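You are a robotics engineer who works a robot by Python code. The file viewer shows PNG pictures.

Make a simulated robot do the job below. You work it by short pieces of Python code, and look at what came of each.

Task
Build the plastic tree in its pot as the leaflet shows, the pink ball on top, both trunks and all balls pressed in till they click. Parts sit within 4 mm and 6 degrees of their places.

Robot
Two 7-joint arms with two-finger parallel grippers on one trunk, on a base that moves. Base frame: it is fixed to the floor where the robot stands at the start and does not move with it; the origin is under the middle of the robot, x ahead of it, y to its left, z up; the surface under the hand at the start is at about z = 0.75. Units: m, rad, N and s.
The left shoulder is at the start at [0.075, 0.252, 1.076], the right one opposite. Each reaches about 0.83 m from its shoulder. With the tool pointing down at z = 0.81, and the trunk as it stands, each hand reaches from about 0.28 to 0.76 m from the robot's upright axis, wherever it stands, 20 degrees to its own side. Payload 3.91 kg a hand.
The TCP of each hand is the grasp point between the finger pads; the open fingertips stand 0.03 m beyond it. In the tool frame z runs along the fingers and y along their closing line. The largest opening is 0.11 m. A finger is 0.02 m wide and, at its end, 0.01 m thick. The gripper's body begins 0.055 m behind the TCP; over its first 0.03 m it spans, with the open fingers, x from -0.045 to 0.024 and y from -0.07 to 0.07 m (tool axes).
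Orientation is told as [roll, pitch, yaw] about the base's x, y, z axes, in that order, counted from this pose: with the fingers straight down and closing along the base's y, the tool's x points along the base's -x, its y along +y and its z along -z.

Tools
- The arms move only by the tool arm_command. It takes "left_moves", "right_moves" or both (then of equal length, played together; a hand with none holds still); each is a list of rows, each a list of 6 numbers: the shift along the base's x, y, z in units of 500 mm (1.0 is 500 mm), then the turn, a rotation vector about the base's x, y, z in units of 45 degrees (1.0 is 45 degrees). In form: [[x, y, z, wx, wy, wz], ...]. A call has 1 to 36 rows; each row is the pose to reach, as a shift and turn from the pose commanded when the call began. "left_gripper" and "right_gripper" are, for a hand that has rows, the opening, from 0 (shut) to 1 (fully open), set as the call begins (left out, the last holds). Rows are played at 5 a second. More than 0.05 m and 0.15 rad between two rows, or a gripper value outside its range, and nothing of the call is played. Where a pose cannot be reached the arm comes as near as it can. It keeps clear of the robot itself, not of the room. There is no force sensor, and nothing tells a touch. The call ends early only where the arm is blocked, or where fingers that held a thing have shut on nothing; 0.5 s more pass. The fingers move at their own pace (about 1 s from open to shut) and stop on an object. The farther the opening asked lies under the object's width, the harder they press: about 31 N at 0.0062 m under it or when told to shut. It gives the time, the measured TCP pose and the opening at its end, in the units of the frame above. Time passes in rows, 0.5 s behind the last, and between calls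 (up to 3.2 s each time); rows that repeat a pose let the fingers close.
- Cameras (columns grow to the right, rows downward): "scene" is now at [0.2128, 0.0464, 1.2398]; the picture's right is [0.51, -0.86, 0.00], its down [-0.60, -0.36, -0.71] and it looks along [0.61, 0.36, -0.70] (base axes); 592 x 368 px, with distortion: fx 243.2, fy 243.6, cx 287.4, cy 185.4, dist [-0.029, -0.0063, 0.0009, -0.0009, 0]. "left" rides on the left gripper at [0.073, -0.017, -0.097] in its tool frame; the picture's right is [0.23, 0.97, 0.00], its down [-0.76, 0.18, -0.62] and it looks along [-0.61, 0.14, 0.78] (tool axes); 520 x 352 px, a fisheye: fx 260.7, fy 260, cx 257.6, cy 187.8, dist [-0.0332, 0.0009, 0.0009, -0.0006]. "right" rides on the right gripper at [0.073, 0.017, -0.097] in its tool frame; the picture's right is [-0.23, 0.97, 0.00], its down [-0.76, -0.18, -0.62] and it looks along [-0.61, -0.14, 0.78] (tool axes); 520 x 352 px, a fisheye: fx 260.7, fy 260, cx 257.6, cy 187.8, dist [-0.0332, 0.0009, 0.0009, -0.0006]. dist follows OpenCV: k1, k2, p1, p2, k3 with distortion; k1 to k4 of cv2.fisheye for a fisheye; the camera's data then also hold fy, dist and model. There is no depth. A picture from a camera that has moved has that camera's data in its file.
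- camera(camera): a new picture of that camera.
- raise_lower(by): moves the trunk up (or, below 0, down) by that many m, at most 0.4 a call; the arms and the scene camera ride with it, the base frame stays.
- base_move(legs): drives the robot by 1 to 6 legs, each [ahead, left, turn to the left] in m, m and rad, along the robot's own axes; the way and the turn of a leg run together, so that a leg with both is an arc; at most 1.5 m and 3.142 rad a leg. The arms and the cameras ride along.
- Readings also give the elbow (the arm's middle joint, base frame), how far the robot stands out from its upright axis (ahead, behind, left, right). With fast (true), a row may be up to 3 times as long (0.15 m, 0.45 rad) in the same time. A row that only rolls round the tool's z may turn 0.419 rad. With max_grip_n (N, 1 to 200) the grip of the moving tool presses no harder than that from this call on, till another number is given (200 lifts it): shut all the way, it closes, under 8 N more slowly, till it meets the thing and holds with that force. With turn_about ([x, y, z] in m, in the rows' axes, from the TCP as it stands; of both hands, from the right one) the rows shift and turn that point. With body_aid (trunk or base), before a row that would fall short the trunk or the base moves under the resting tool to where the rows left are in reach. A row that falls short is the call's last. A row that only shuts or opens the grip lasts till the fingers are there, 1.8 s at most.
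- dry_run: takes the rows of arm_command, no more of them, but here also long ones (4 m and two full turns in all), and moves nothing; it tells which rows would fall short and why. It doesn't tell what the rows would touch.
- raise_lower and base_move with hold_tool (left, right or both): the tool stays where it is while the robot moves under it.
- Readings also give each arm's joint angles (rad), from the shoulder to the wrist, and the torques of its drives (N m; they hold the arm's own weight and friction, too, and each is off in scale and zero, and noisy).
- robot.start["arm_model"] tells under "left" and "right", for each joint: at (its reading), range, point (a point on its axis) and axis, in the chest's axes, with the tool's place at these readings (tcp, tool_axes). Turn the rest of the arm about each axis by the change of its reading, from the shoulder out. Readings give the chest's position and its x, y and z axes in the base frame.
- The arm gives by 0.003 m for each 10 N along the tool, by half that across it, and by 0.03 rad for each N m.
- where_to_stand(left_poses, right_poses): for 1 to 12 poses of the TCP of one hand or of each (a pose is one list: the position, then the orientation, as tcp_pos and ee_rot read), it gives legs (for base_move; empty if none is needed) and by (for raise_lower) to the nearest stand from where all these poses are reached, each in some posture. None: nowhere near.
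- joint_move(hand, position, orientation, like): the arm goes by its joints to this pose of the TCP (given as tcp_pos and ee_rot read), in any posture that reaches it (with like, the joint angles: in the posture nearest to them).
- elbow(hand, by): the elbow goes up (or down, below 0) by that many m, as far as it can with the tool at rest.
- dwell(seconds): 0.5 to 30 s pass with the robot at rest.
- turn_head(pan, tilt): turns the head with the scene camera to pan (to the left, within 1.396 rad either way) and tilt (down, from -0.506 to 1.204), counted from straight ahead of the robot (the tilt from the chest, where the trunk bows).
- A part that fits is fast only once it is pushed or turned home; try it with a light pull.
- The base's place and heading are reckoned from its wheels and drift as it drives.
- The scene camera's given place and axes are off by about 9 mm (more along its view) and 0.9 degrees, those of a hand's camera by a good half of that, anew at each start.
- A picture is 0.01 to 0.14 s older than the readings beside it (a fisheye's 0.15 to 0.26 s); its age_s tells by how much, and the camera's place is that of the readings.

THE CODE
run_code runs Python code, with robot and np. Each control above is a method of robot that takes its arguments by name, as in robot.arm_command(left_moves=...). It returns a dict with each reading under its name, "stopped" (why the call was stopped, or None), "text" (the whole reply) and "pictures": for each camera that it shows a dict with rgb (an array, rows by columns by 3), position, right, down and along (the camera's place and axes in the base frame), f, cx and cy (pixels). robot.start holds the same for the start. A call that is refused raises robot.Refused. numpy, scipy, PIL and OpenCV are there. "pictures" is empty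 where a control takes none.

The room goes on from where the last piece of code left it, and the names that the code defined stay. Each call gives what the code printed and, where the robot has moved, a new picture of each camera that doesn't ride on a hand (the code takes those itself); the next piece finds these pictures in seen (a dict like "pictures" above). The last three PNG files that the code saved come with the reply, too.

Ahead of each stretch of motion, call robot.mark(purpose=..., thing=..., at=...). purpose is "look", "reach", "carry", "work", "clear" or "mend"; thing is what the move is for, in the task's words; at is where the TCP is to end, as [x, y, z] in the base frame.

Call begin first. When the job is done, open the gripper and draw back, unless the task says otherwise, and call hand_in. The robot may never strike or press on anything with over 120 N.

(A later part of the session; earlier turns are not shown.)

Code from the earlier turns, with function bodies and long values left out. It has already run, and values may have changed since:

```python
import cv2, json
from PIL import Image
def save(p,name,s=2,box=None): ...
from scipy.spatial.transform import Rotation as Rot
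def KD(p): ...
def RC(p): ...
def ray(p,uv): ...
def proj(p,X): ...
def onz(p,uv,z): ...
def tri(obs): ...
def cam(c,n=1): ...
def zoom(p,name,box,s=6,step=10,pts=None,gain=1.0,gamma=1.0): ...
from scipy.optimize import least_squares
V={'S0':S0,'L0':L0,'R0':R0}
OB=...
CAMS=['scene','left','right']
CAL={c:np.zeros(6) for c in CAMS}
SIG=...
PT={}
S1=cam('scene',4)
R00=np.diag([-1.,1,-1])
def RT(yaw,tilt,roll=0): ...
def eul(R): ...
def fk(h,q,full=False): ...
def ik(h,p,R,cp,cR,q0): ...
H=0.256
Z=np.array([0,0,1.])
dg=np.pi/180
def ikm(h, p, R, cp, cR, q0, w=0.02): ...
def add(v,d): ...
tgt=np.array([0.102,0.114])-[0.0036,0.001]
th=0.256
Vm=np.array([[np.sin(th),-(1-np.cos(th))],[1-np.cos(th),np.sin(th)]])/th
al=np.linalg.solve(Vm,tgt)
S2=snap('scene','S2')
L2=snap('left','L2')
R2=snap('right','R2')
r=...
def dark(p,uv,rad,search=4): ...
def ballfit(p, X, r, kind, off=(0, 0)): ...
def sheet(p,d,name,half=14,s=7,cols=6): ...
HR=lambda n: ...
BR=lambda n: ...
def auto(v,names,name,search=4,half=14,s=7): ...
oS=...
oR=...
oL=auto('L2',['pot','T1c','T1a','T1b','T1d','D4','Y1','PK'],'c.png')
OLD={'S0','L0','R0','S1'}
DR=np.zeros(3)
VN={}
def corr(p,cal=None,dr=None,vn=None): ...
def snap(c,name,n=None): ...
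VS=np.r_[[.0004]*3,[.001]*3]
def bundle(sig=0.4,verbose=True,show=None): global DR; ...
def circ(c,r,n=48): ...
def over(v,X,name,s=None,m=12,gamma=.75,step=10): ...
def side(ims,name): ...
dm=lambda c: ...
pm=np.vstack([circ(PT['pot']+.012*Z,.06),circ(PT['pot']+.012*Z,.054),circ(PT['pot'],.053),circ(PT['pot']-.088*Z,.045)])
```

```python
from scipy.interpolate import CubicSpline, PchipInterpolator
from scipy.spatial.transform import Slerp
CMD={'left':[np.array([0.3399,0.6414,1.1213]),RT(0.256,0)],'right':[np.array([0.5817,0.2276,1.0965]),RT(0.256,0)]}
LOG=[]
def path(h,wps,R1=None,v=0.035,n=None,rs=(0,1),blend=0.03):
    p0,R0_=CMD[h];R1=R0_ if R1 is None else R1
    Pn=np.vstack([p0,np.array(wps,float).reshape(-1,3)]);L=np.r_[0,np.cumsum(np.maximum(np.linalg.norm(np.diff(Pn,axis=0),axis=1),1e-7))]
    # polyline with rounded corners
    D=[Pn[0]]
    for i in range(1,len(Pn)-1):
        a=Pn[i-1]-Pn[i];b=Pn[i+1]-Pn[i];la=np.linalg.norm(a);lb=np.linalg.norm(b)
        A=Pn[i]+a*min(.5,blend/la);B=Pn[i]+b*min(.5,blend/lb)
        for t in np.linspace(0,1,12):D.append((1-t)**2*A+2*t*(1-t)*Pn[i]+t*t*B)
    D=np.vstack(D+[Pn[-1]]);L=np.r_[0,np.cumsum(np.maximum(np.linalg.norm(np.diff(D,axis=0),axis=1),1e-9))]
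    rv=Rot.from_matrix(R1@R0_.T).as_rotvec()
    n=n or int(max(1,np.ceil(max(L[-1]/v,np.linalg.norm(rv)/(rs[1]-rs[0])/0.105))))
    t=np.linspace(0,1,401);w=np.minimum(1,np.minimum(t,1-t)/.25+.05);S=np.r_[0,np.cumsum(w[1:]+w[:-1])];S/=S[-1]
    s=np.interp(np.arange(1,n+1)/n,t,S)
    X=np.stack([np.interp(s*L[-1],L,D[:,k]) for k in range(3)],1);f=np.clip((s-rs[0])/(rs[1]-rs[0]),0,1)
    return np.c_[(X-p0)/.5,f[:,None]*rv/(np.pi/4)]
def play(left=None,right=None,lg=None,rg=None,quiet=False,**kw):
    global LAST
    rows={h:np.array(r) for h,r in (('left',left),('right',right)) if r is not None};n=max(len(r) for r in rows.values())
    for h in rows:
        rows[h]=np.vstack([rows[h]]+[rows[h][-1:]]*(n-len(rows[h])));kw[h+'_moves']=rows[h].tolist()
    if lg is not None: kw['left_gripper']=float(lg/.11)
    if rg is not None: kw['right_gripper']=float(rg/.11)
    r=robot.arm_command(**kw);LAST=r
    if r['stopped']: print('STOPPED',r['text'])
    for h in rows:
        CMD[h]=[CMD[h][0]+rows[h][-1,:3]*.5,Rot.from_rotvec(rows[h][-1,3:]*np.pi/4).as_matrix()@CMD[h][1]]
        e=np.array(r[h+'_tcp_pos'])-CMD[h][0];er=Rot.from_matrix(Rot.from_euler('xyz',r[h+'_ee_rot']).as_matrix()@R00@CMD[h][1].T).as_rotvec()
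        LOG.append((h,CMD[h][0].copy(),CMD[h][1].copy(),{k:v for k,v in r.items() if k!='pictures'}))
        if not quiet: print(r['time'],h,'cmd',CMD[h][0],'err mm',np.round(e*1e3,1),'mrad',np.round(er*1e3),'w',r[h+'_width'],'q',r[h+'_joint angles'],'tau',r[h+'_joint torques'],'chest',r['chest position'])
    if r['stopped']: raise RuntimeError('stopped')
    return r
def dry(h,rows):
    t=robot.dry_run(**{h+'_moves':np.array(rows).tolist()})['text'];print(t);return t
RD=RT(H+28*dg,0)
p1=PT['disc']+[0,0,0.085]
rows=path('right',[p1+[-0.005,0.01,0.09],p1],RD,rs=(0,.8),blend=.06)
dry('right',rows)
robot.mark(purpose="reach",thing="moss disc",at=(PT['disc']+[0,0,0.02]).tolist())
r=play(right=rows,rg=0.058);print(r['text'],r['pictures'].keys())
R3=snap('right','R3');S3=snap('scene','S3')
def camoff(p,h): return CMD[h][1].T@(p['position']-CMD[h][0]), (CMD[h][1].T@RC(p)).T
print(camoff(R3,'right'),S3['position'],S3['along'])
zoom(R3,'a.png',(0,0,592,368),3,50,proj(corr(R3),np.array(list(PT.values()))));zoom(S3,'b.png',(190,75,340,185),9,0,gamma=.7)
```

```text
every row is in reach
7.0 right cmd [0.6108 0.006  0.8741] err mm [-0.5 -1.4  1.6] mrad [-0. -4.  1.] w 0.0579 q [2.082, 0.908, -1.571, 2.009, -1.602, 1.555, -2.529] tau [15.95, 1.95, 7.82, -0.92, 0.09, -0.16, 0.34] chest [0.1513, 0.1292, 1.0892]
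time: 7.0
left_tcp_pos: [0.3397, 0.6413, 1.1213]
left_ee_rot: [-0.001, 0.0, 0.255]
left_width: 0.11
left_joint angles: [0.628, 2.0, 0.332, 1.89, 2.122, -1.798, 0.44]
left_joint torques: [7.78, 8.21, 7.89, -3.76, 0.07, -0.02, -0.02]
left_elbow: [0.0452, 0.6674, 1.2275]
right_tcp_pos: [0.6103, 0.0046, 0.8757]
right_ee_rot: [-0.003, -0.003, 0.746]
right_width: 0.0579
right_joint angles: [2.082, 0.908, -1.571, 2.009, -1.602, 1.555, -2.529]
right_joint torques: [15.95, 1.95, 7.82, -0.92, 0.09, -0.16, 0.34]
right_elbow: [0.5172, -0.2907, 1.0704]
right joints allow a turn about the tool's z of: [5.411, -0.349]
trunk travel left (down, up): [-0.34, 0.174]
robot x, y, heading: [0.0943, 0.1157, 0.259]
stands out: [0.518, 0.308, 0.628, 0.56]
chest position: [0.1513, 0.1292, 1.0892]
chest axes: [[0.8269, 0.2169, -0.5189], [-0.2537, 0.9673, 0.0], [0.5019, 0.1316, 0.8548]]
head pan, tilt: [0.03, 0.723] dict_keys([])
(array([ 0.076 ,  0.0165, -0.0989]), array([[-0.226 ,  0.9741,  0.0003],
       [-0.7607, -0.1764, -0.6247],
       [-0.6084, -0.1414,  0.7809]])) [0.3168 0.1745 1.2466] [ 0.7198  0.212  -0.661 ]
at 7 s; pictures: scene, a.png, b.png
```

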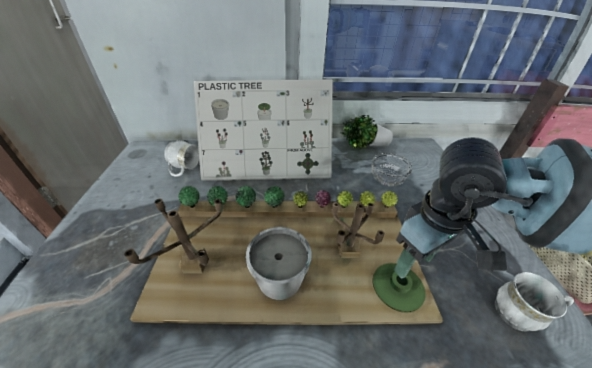

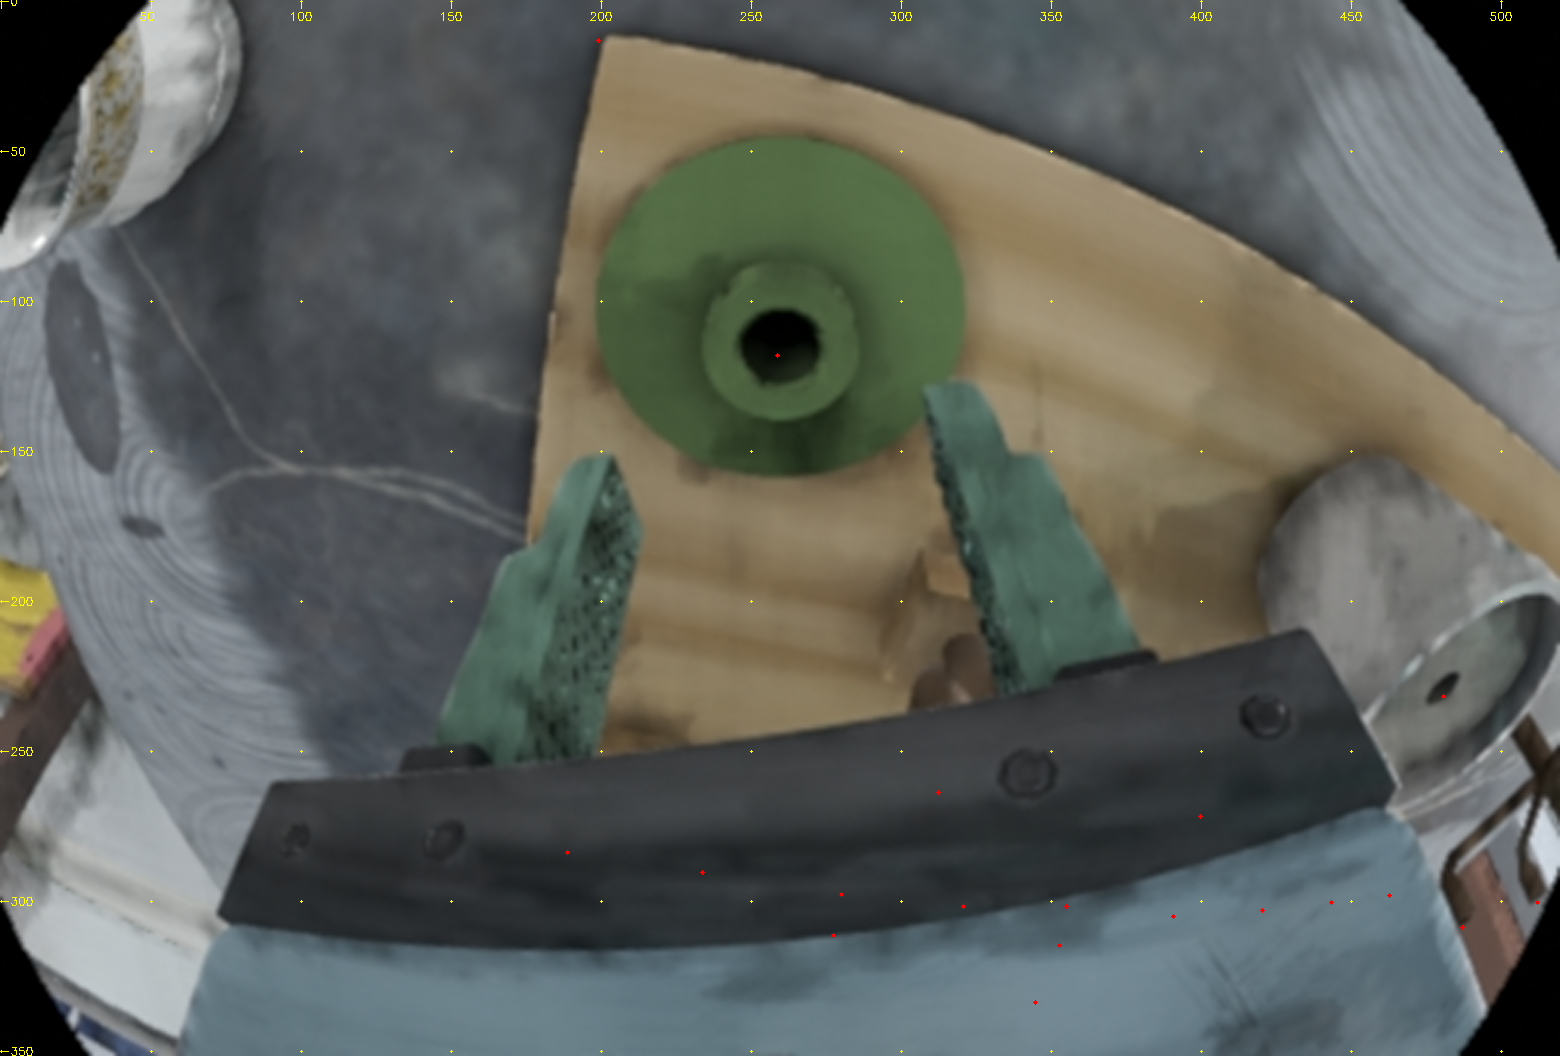

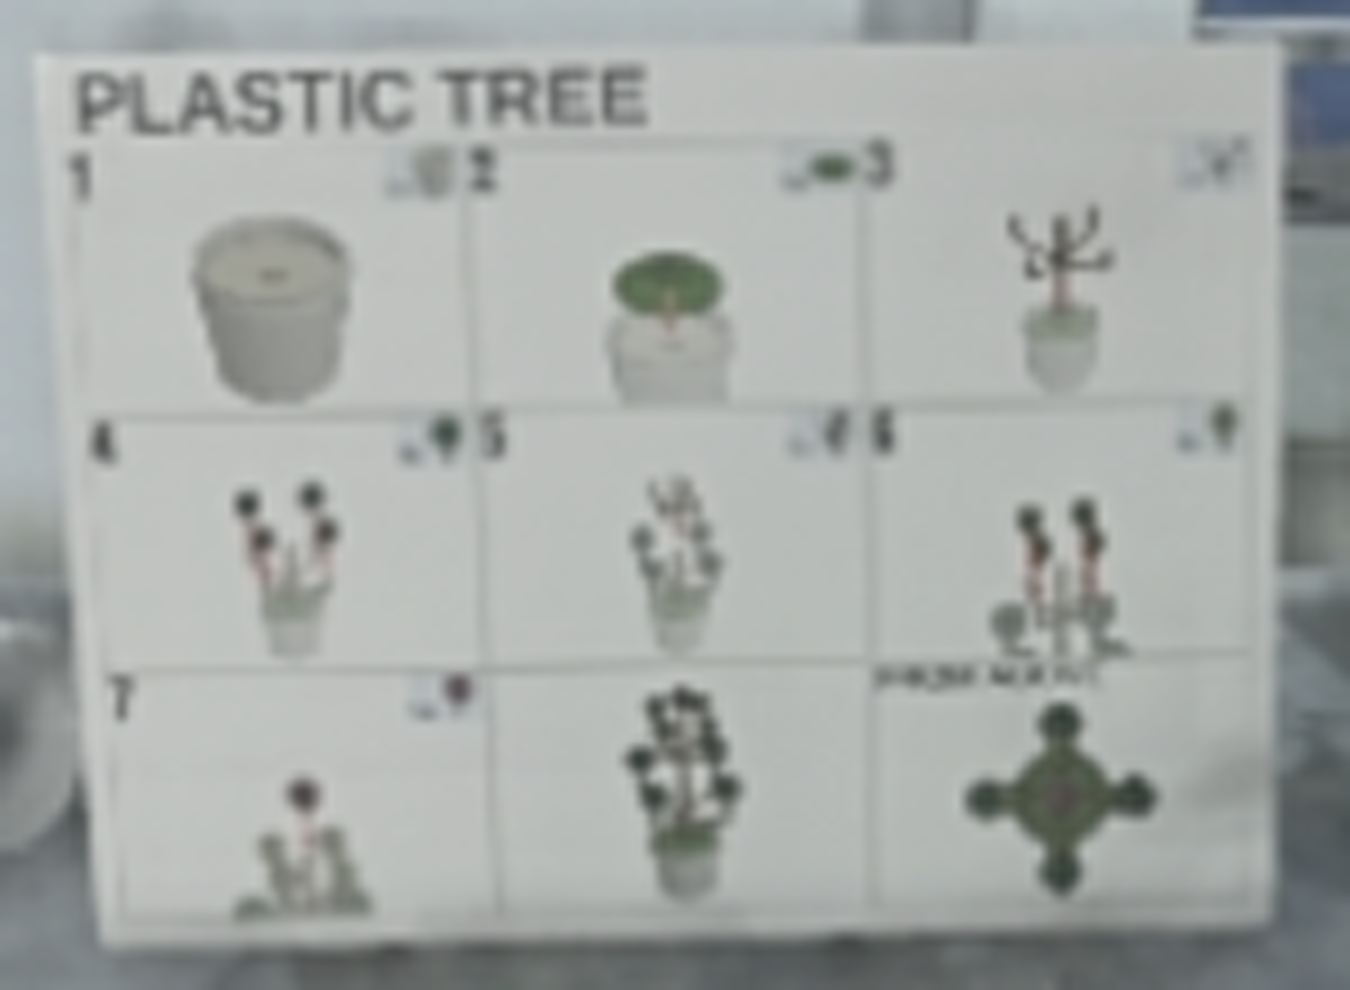

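```python
o=auto('R3',['disc','pot'],None,6);add('R3',o);add('R3',{'B1':(201.3,11.5)})
bundle(show=['disc','pot','B1','T1c'])
def nomR(h):
    s=1 if h=='left' else -1;a=0.2268;c=np.sqrt(1-a*a);st_=0.6237;ct=np.sqrt(1-st_**2)
    return np.array([[s*a,c,0],[-ct*c,s*ct*a,-st_],[-st_*c,s*st_*a,ct]]).T
NP={'left':np.array([.073,-.017,-.097]),'right':np.array([.073,.017,-.097])}
def tool(p):
    # tool pose that goes with a hand camera's picture
    h=p['cam'];q=corr(p,{h:np.zeros(6)});R=RC(q)@nomR(h).T;return q['position']-R@NP[h],R
def t2w(p,X): t,R=tool(p);return t+np.array(X)@R.T
def w2t(p,X): t,R=tool(p);return (np.array(X)-t)@R
def fing(w): return np.array([[x,s*(w/2+t),z] for s in(-1,1) for t in(0,.01) for x in (-.01,.01) for z in (.03,.02,.01,0,-.01,-.02,-.03) if not(t>0 and x<0)])
side([zoom(R3,None,(140,110,390,260),6,10,proj(corr(R3),t2w(R3,fing(.058))),gamma=.75)],'a.png')
side([zoom(R2,None,(100,110,200,260),6,10,proj(corr(R2),t2w(R2,fing(.11))),gamma=.75),zoom(R2,None,(340,110,440,260),6,10,proj(corr(R2),t2w(R2,fing(.11))),gamma=.75),over('S3',t2w(R3,fing(.058)),None,8)],'b.png')
dm=lambda c:np.vstack([circ(c,.0103,16),circ(c,.02,24),circ(c-.016*Z,.02,24),circ(c-.026*Z,.052)])
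over('R3',dm(PT['disc']),'c.png',7);print(tool(R3))
```

```text
disc [259.6 114.6] [ 0.9 -3.3] r [0.0093 0.0103]
pot [480.6 228.9] [-0.  -2.6] r [0.0032 0.0081]
scene [ 0.0087 -0.0003 -0.006   0.0078  0.0171  0.0185] [0.0014 0.0014 0.0016 0.0021 0.002  0.0018]
left [ 0.0009 -0.0026 -0.0015 -0.0003 -0.0002 -0.0075] [0.0018 0.0016 0.0019 0.0027 0.0027 0.002 ]
right [-0.0003  0.0009  0.0014  0.0133 -0.0047  0.0015] [0.0012 0.0015 0.0017 0.0026 0.0022 0.0019]
R0 [ 0.1 -0.2  0.2  0.8 -0.3 -0.5]
S1 [ 0.1  0.  -0.  -0.4 -0.3 -0.2]
S2 [ 0.1 -0.1 -0.2  0.6  0.6  0.2]
L2 [ 0.2 -0.1  0.  -0.1  0.4 -0.6]
R2 [ 0.1 -0.   0.1 -0.   0.1  0.5]
R3 [-0.2  0.2 -0.3 -0.2 -0.1  0.1]
pot [0.5635 0.2502 0.8456] [1.1 1.2 2.2] S0(-0.0,0.4) R0(-0.3,-0.2) S1(0.2,0.1) S2(-0.2,-0.2) R2(0.1,0.1) L2(-0.0,0.1) R3(0.2,0.3)
disc [0.6098 0.0044 0.7864] [1.2 1.2 2.5] S0(-0.0,0.6) R0(-0.0,-0.1) L0(0.1,0.2) S1(-0.4,0.1) S2(0.1,-0.1) R2(-0.3,0.1) R3(0.0,0.2)
T1c [0.5462 0.4415 0.9304] [1.2 1.4 2.1] S0(0.0,0.1) L0(-1.2,0.1) S1(-0.3,0.2) S2(-0.3,0.0) R2(-0.2,0.3) L2(0.4,-0.0)
B1 [ 0.5602 -0.0769  0.756 ] [1.3 1.2 2.8] S0(-0.0,-0.0) R0(0.3,-0.1) L0(0.5,-0.6) S1(-0.1,-0.6) R3(-0.4,-0.3)
(array([0.6091, 0.0036, 0.8765]), array([[-0.7348, -0.6783,  0.0014],
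       [-0.6783,  0.7348,  0.0005],
       [-0.0013, -0.0006, -1.    ]]))
at 7 s; pictures: a.png, b.png, c.png
```

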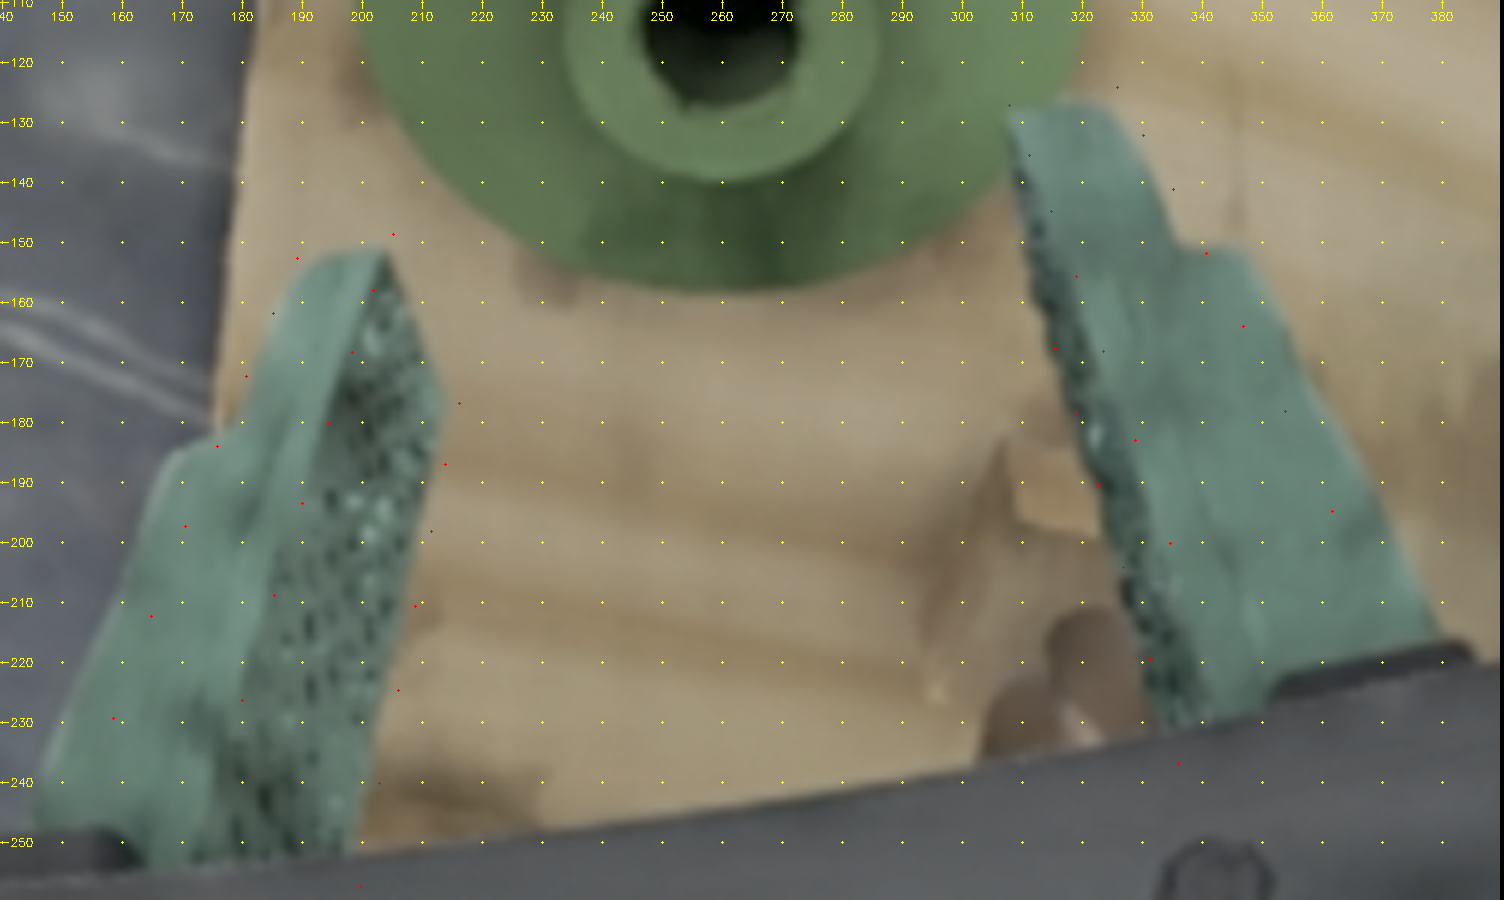

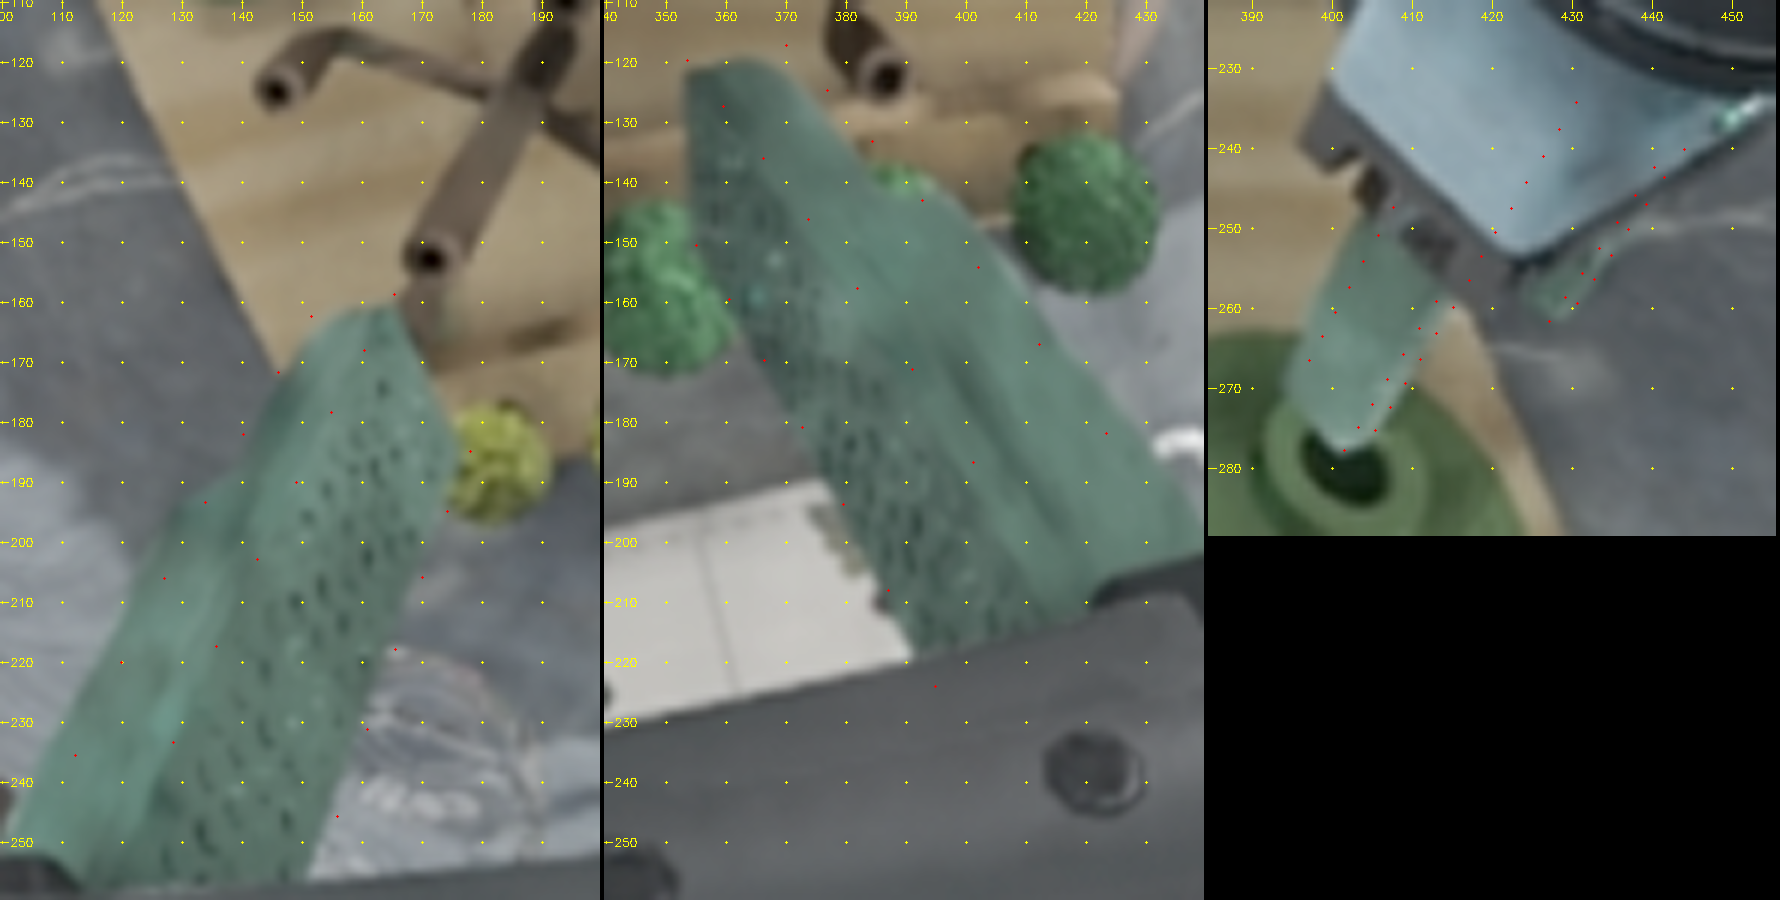

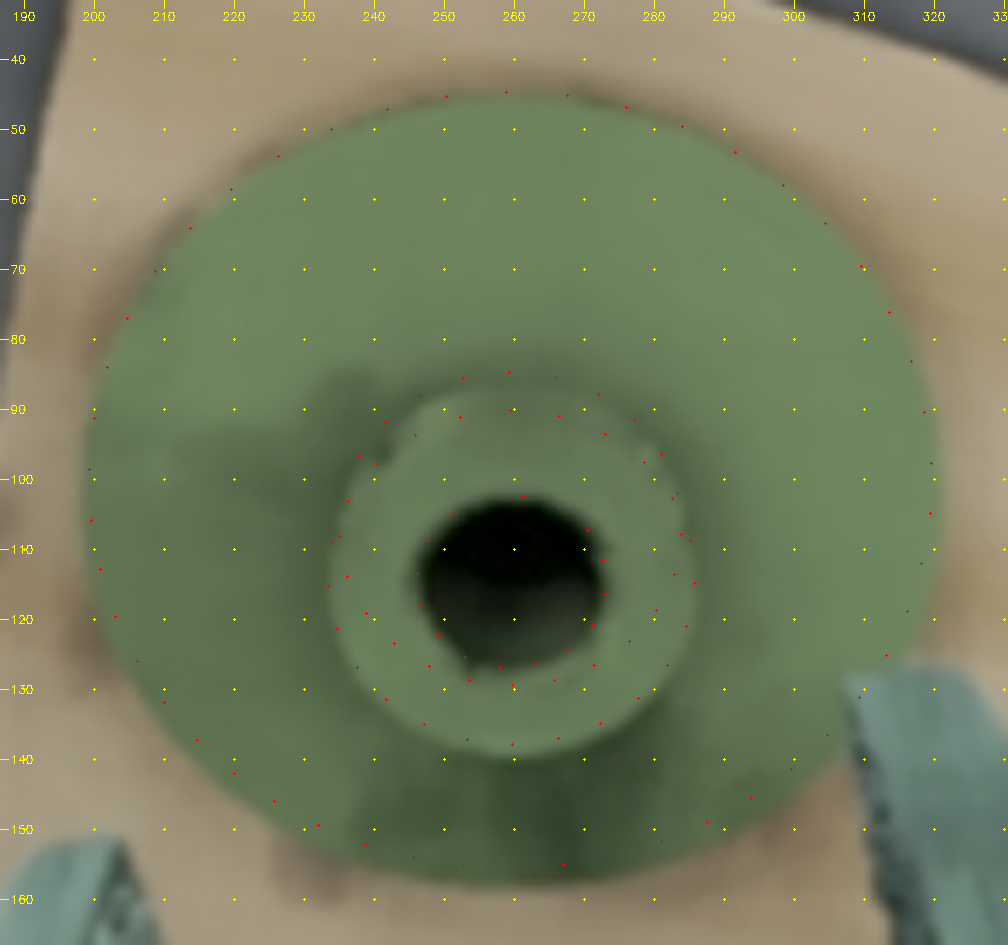

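```python
t,_=tool(R3);d=PT['disc']+[0,0,0.0215]-t
play(right=path('right',[CMD['right'][0]+d],v=.02))
play(right=np.zeros((1,6)),rg=0.0,max_grip_n=22)
R4=snap('right','R4');S4=snap('scene','S4');print(tool(R4)[0])
dm=lambda c:np.vstack([circ(c,.0103,16),circ(c,.02,24),circ(c-.024*Z,.0522)])
zoom(R4,'a.png',(130,30,400,260),4,20,proj(corr(R4),dm(PT['disc'])),gamma=.75)
over('S4',dm(PT['disc']),'b.png',8,40)
```

```text
8.3 right cmd [0.6114 0.0068 0.8056] err mm [-0.3  0.6  1. ] mrad [ 1. -3.  1.] w 0.0579 q [1.955, 0.888, -1.625, 1.972, -1.737, 1.445, -2.532] tau [16.02, 3.32, 7.58, 0.27, -0.05, -0.24, 0.4] chest [0.1513, 0.1292, 1.0892]
9.6 right cmd [0.6114 0.0068 0.8056] err mm [-0.4  0.7  0.9] mrad [ 1. -3.  1.] w 0.039 q [1.955, 0.888, -1.625, 1.972, -1.737, 1.445, -2.532] tau [15.43, 3.03, 7.56, -0.09, 0.01, -0.23, 0.34] chest [0.1513, 0.1292, 1.0892]
[0.6091 0.0069 0.8079]
at 10 s; pictures: scene, a.png, b.png
```

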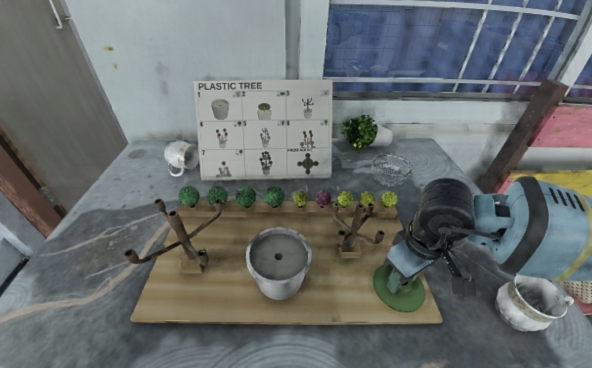

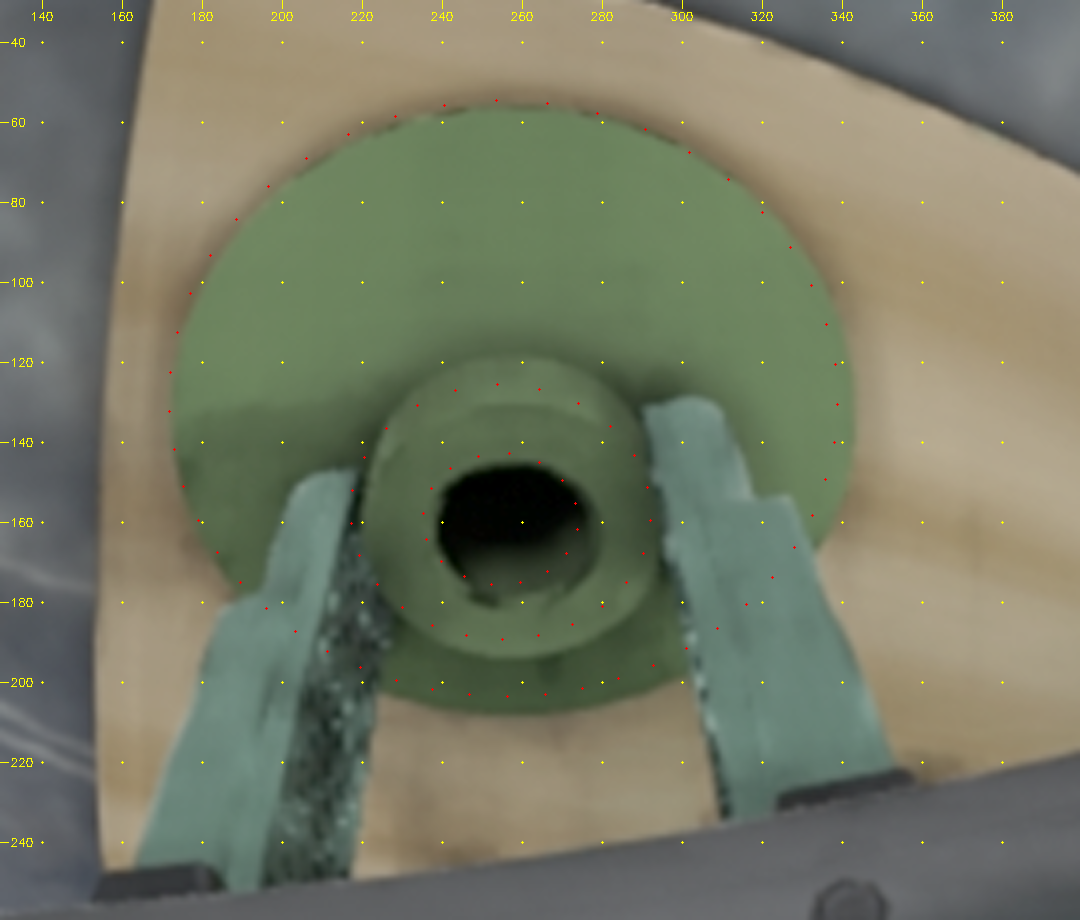

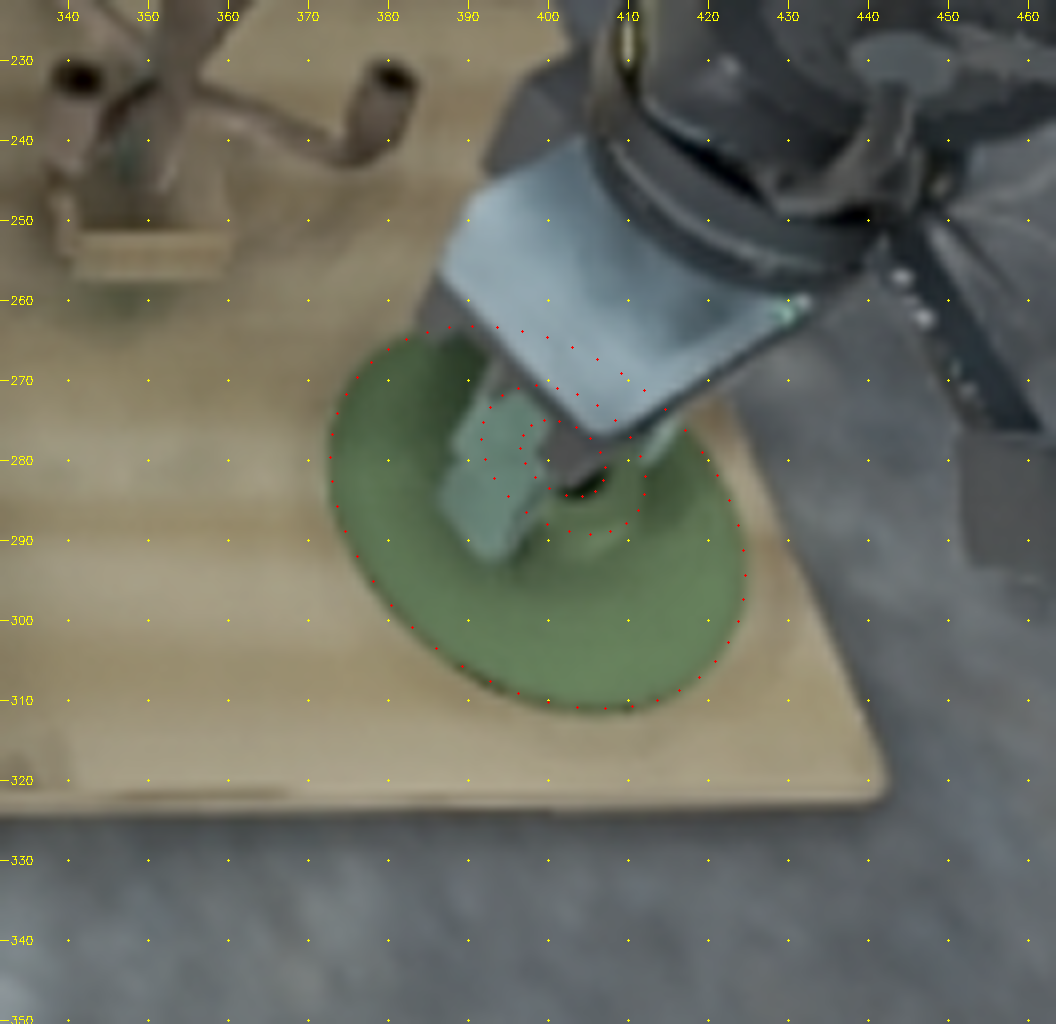

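```python
robot.mark(purpose="carry",thing="moss disc",at=[0.5635,0.2502,0.897])
c=CMD['right'][0];off=c-tool(R4)[0]
p2=np.array([0.5635,0.2502,0.925])+off+[-0.0005,-0.0005,0]
play(right=path('right',[c+[-.004,0,.05],[c[0]-.03,c[1]+.015,.96],[p2[0],p2[1]-.01,.96],p2],blend=.05))
R5=snap('right','R5');S5=snap('scene','S5');L5=snap('left','L5');print(tool(R5)[0])
def edges(p,X,Xo,rng_=3,thr=3,pol=0):
    # X: model points, Xo: the same points moved a little outward; gives edge pixels, normals, strengths
    q=corr(p);a=proj(q,X);b=proj(q,Xo)-a;tg=np.gradient(a,axis=0);n=np.c_[tg[:,1],-tg[:,0]];n/=np.linalg.norm(n,axis=1)[:,None];n*=np.sign((n*b).sum(1))[:,None]
    if 'f32' not in p:p['f32']=cv2.GaussianBlur(p['rgb'].astype(np.float32),(0,0),.5)
    ts=np.arange(-rng_-.5,rng_+.51,.125);G=(a[:,None]+ts[None,:,None]*n[:,None]).astype(np.float32)
    w=cv2.remap(p['f32'],G[...,0],G[...,1],cv2.INTER_CUBIC);dw=w[:,8:]-w[:,:-8]
    g=np.linalg.norm(dw,axis=2) if pol==0 else pol*dw.sum(2)/1.7
    k=g.argmax(1);s=g.max(1);ok=(s>thr)&(k>0)&(k<g.shape[1]-1)
    return a+ts[4:-4][k][:,None]*n,n,ok
def fitcirc(vs,c,r,free='xy',rng_=3,pol=0,n=72,sel=None,thr=4):
    x=np.r_[c,r].astype(float);idx=['xyzr'.index(k) for k in free]
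    for rg_ in (rng_,max(rng_*.6,1.5),1.5):
        E=[]
        for v in vs:
            e,nn,ok=edges(V[v],circ(x[:3],x[3],n),circ(x[:3],x[3]*1.02,n),rg_,thr,pol)
            if sel is not None: ok&=sel(v,circ(x[:3],x[3],n))
            E.append((corr(V[v]),e,nn,ok))
        def f(y):
            z=x.copy();z[idx]=y;return np.concatenate([((proj(q,circ(z[:3],z[3],n))-e)*nn).sum(1)[ok] for q,e,nn,ok in E])
        s=least_squares(f,x[idx],x_scale=1e-3,loss='cauchy',f_scale=.5);x[idx]=s.x
    fitcirc.info=(len(s.fun),round(float(np.median(abs(s.fun))),2));fitcirc.E=[e[ok] for _,e,_,ok in E]
    return x
rim=fitcirc(['R2','S2','R0','L2','R3'],PT['pot']+.012*Z,.06,'xyzr',2);print('rim',rim,fitcirc.info)
print('disc on board',fitcirc(['R3','S2','R2','R0'],PT['disc']-.024*Z,.052,'xyzr'),fitcirc.info)
d4=fitcirc(['R4'],PT['disc']-.022*Z,.0525,'xyz',5);print('disc held',d4,w2t(R4,d4[:3]))
dc=t2w(R5,w2t(R4,d4[:3]))
d5=fitcirc(['R5'],dc,.0525,'xy',4);print('disc now',d5,fitcirc.info,fitcirc(['S5'],dc,.0525,'xy',2),fitcirc(['L5'],dc,.0525,'xy',2))
m=np.vstack([circ(rim[:3],rim[3]),circ(rim[:3],rim[3]-.0055),circ(d5[:3],.0525)])
over('R5',m,'a.png',5,20);side([over('S5',m,None,8),over('L5',m,None,8)],'b.png')
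```

```text
12.5 right cmd [0.5654 0.2496 0.9227] err mm [-0.1  1.2 -0.3] mrad [ 1. -3.  1.] w 0.039 q [2.183, 0.188, -1.543, 1.592, -1.508, 1.609, -2.225] tau [18.31, 2.26, 7.55, -1.31, -0.05, -0.31, 0.3] chest [0.1528, 0.1279, 1.0869]
[0.5629 0.2503 0.9226]
rim [0.5635 0.2499 0.859  0.061 ] (274, 0.15)
disc on board [0.6101 0.0047 0.7628 0.0534] (281, 0.26)
disc held [0.6097 0.0062 0.7667 0.0525] [ 0.     -0.0009  0.0412]
disc now [0.5629 0.2494 0.8814 0.0525] (59, 0.33) [0.5624 0.2472 0.8814 0.0525] [0.5639 0.2474 0.8814 0.0525]
at 12 s; pictures: scene, a.png, b.png
```

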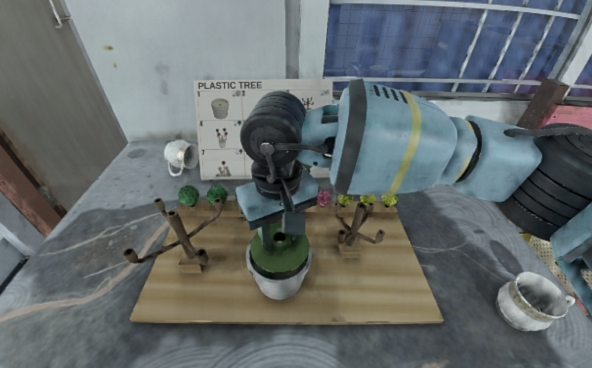

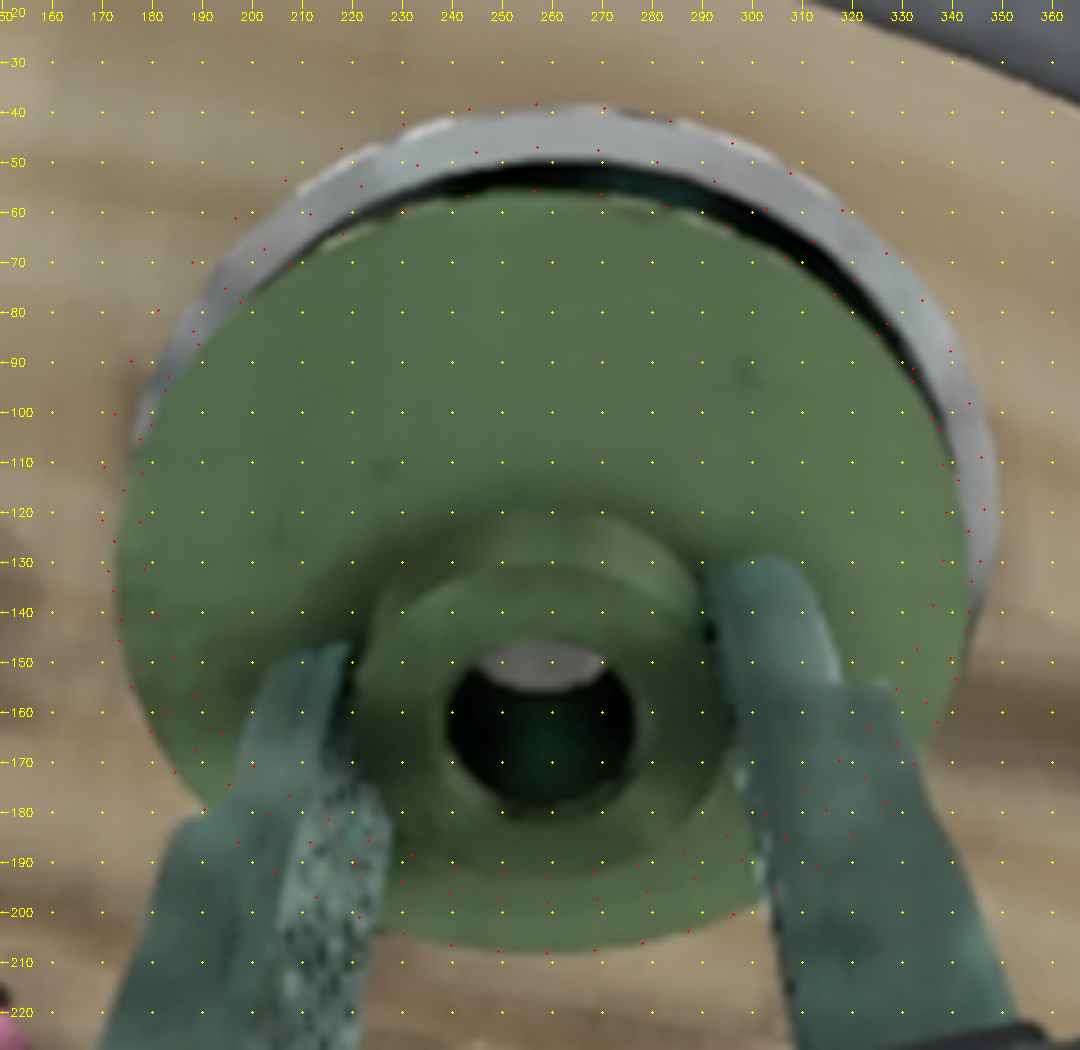

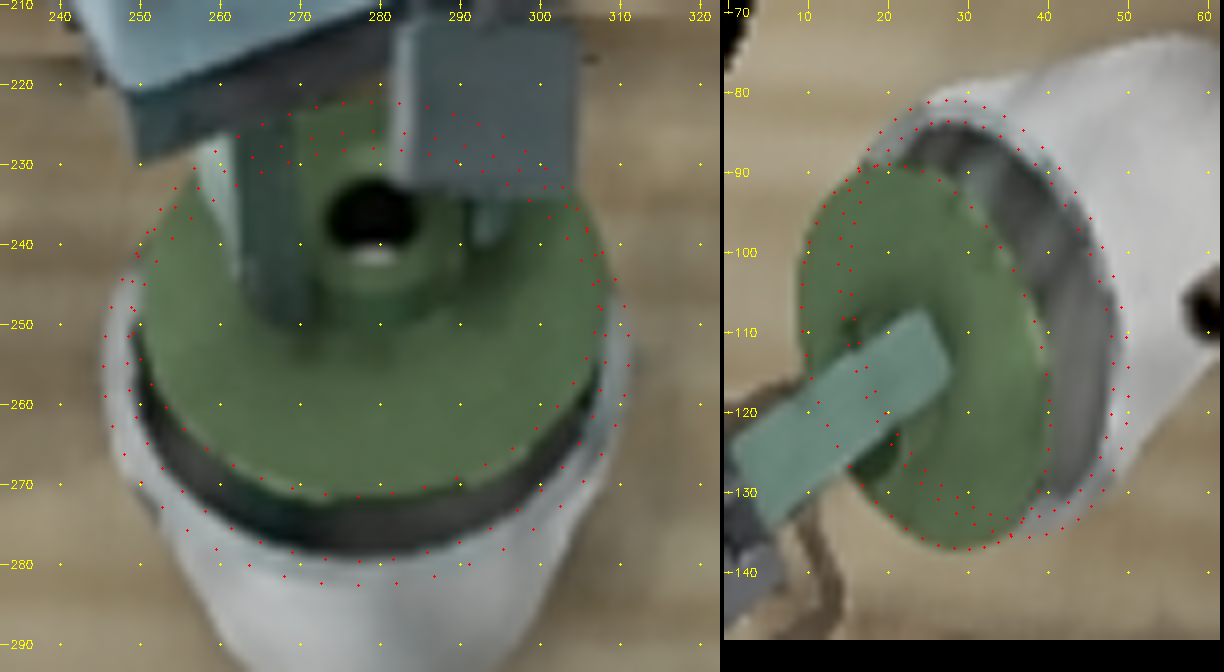

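```python
print(S2['position'],S3['position'],S4['position'],S5['position'],L2['position'],L5['position'],S5['along'],L5['along'],L2['along'])
def notin(cc,rr):
    def f(v,X):
        q=corr(V[v]);t=(cc[2]-X[:,2])/(q['position'][2]-X[:,2]);Y=X+t[:,None]*(q['position']-X);return np.linalg.norm(Y[:,:2]-cc[:2],axis=1)>rr
    return f
for v in ['R5','S5','L5']:
    a=fitcirc([v],rim[:3]+([-.001,.002,0] if v=='R5' else 0),rim[3],'xy',3 if v=='R5' else 1.5,sel=notin(d5[:3],.056));i1=fitcirc.info
    a2=fitcirc([v],a[:3],rim[3],'xyz',1.5,sel=notin(d5[:3],.056))
    b=fitcirc([v],d5[:3]-[0,.001,.002],.0533,'xy',2);print(v,a,a2,i1,b,fitcirc.info,(a-b)[:2]*1e3)
print(fitcirc(['R2'],rim[:3],.055,'xyr',1.5,pol=1))
```

```text
[0.3172 0.1746 1.2448] [0.3168 0.1745 1.2466] [0.3167 0.1745 1.2466] [0.3173 0.1747 1.2443] [0.2759 0.6047 1.2195] [0.2759 0.6047 1.2196] [ 0.7199  0.212  -0.6609] [ 0.5518  0.2893 -0.7822] [ 0.5518  0.2893 -0.7822]
R5 [0.5632 0.2524 0.859  0.061 ] [0.5627 0.2528 0.8555 0.061 ] (28, 0.42) [0.5639 0.2499 0.8794 0.0533] (61, 0.35) [-0.741   2.5022]
S5 [0.563  0.2499 0.859  0.061 ] [0.5626 0.2497 0.8598 0.061 ] (35, 0.13) [0.5639 0.2478 0.8794 0.0533] (59, 0.29) [-0.9299  2.0424]
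L5 [0.5638 0.2487 0.859  0.061 ] [0.5652 0.2468 0.8571 0.061 ] (24, 0.13) [0.5651 0.246  0.8794 0.0533] (68, 0.35) [-1.2989  2.6672]
[0.5633 0.2501 0.859  0.0548]
at 12 s; pictures: none, as the robot has not moved
```

```python
c=CMD['right'][0]
play(right=path('right',[c+[-.0009,.0023,-.008],c+[-.0009,.0023,-.0268]],n=5))
R6=snap('right','R6');S6=snap('scene','S6');L6=snap('left','L6');print(tool(R6)[0])
dc=t2w(R6,w2t(R5,[0.5639,0.2499,0.8794]))
m=np.vstack([circ(rim[:3],rim[3]),circ(rim[:3],.0548),circ(dc,.0533)])
over('R6',m,'a.png',5,10);side([over('S6',m,None,8),over('L6',m,None,8)],'b.png')
print(dc,fitcirc(['R6'],rim[:3]+[-.001,.002,-.002],.061,'xyz',4),fitcirc.info)
```

```text
14.0 right cmd [0.5645 0.2519 0.8959] err mm [-0.6 -1.6  0.7] mrad [ 1. -3.  1.] w 0.039 q [2.157, 0.185, -1.588, 1.593, -1.534, 1.559, -2.222] tau [18.56, 2.02, 7.95, -1.37, -0.12, -0.31, 0.33] chest [0.1527, 0.128, 1.0871]
[0.5631 0.2513 0.8974]
[0.5642 0.2509 0.8542] [0.5638 0.2519 0.8586 0.061 ] (55, 0.13)
at 14 s; pictures: scene, a.png, b.png
```

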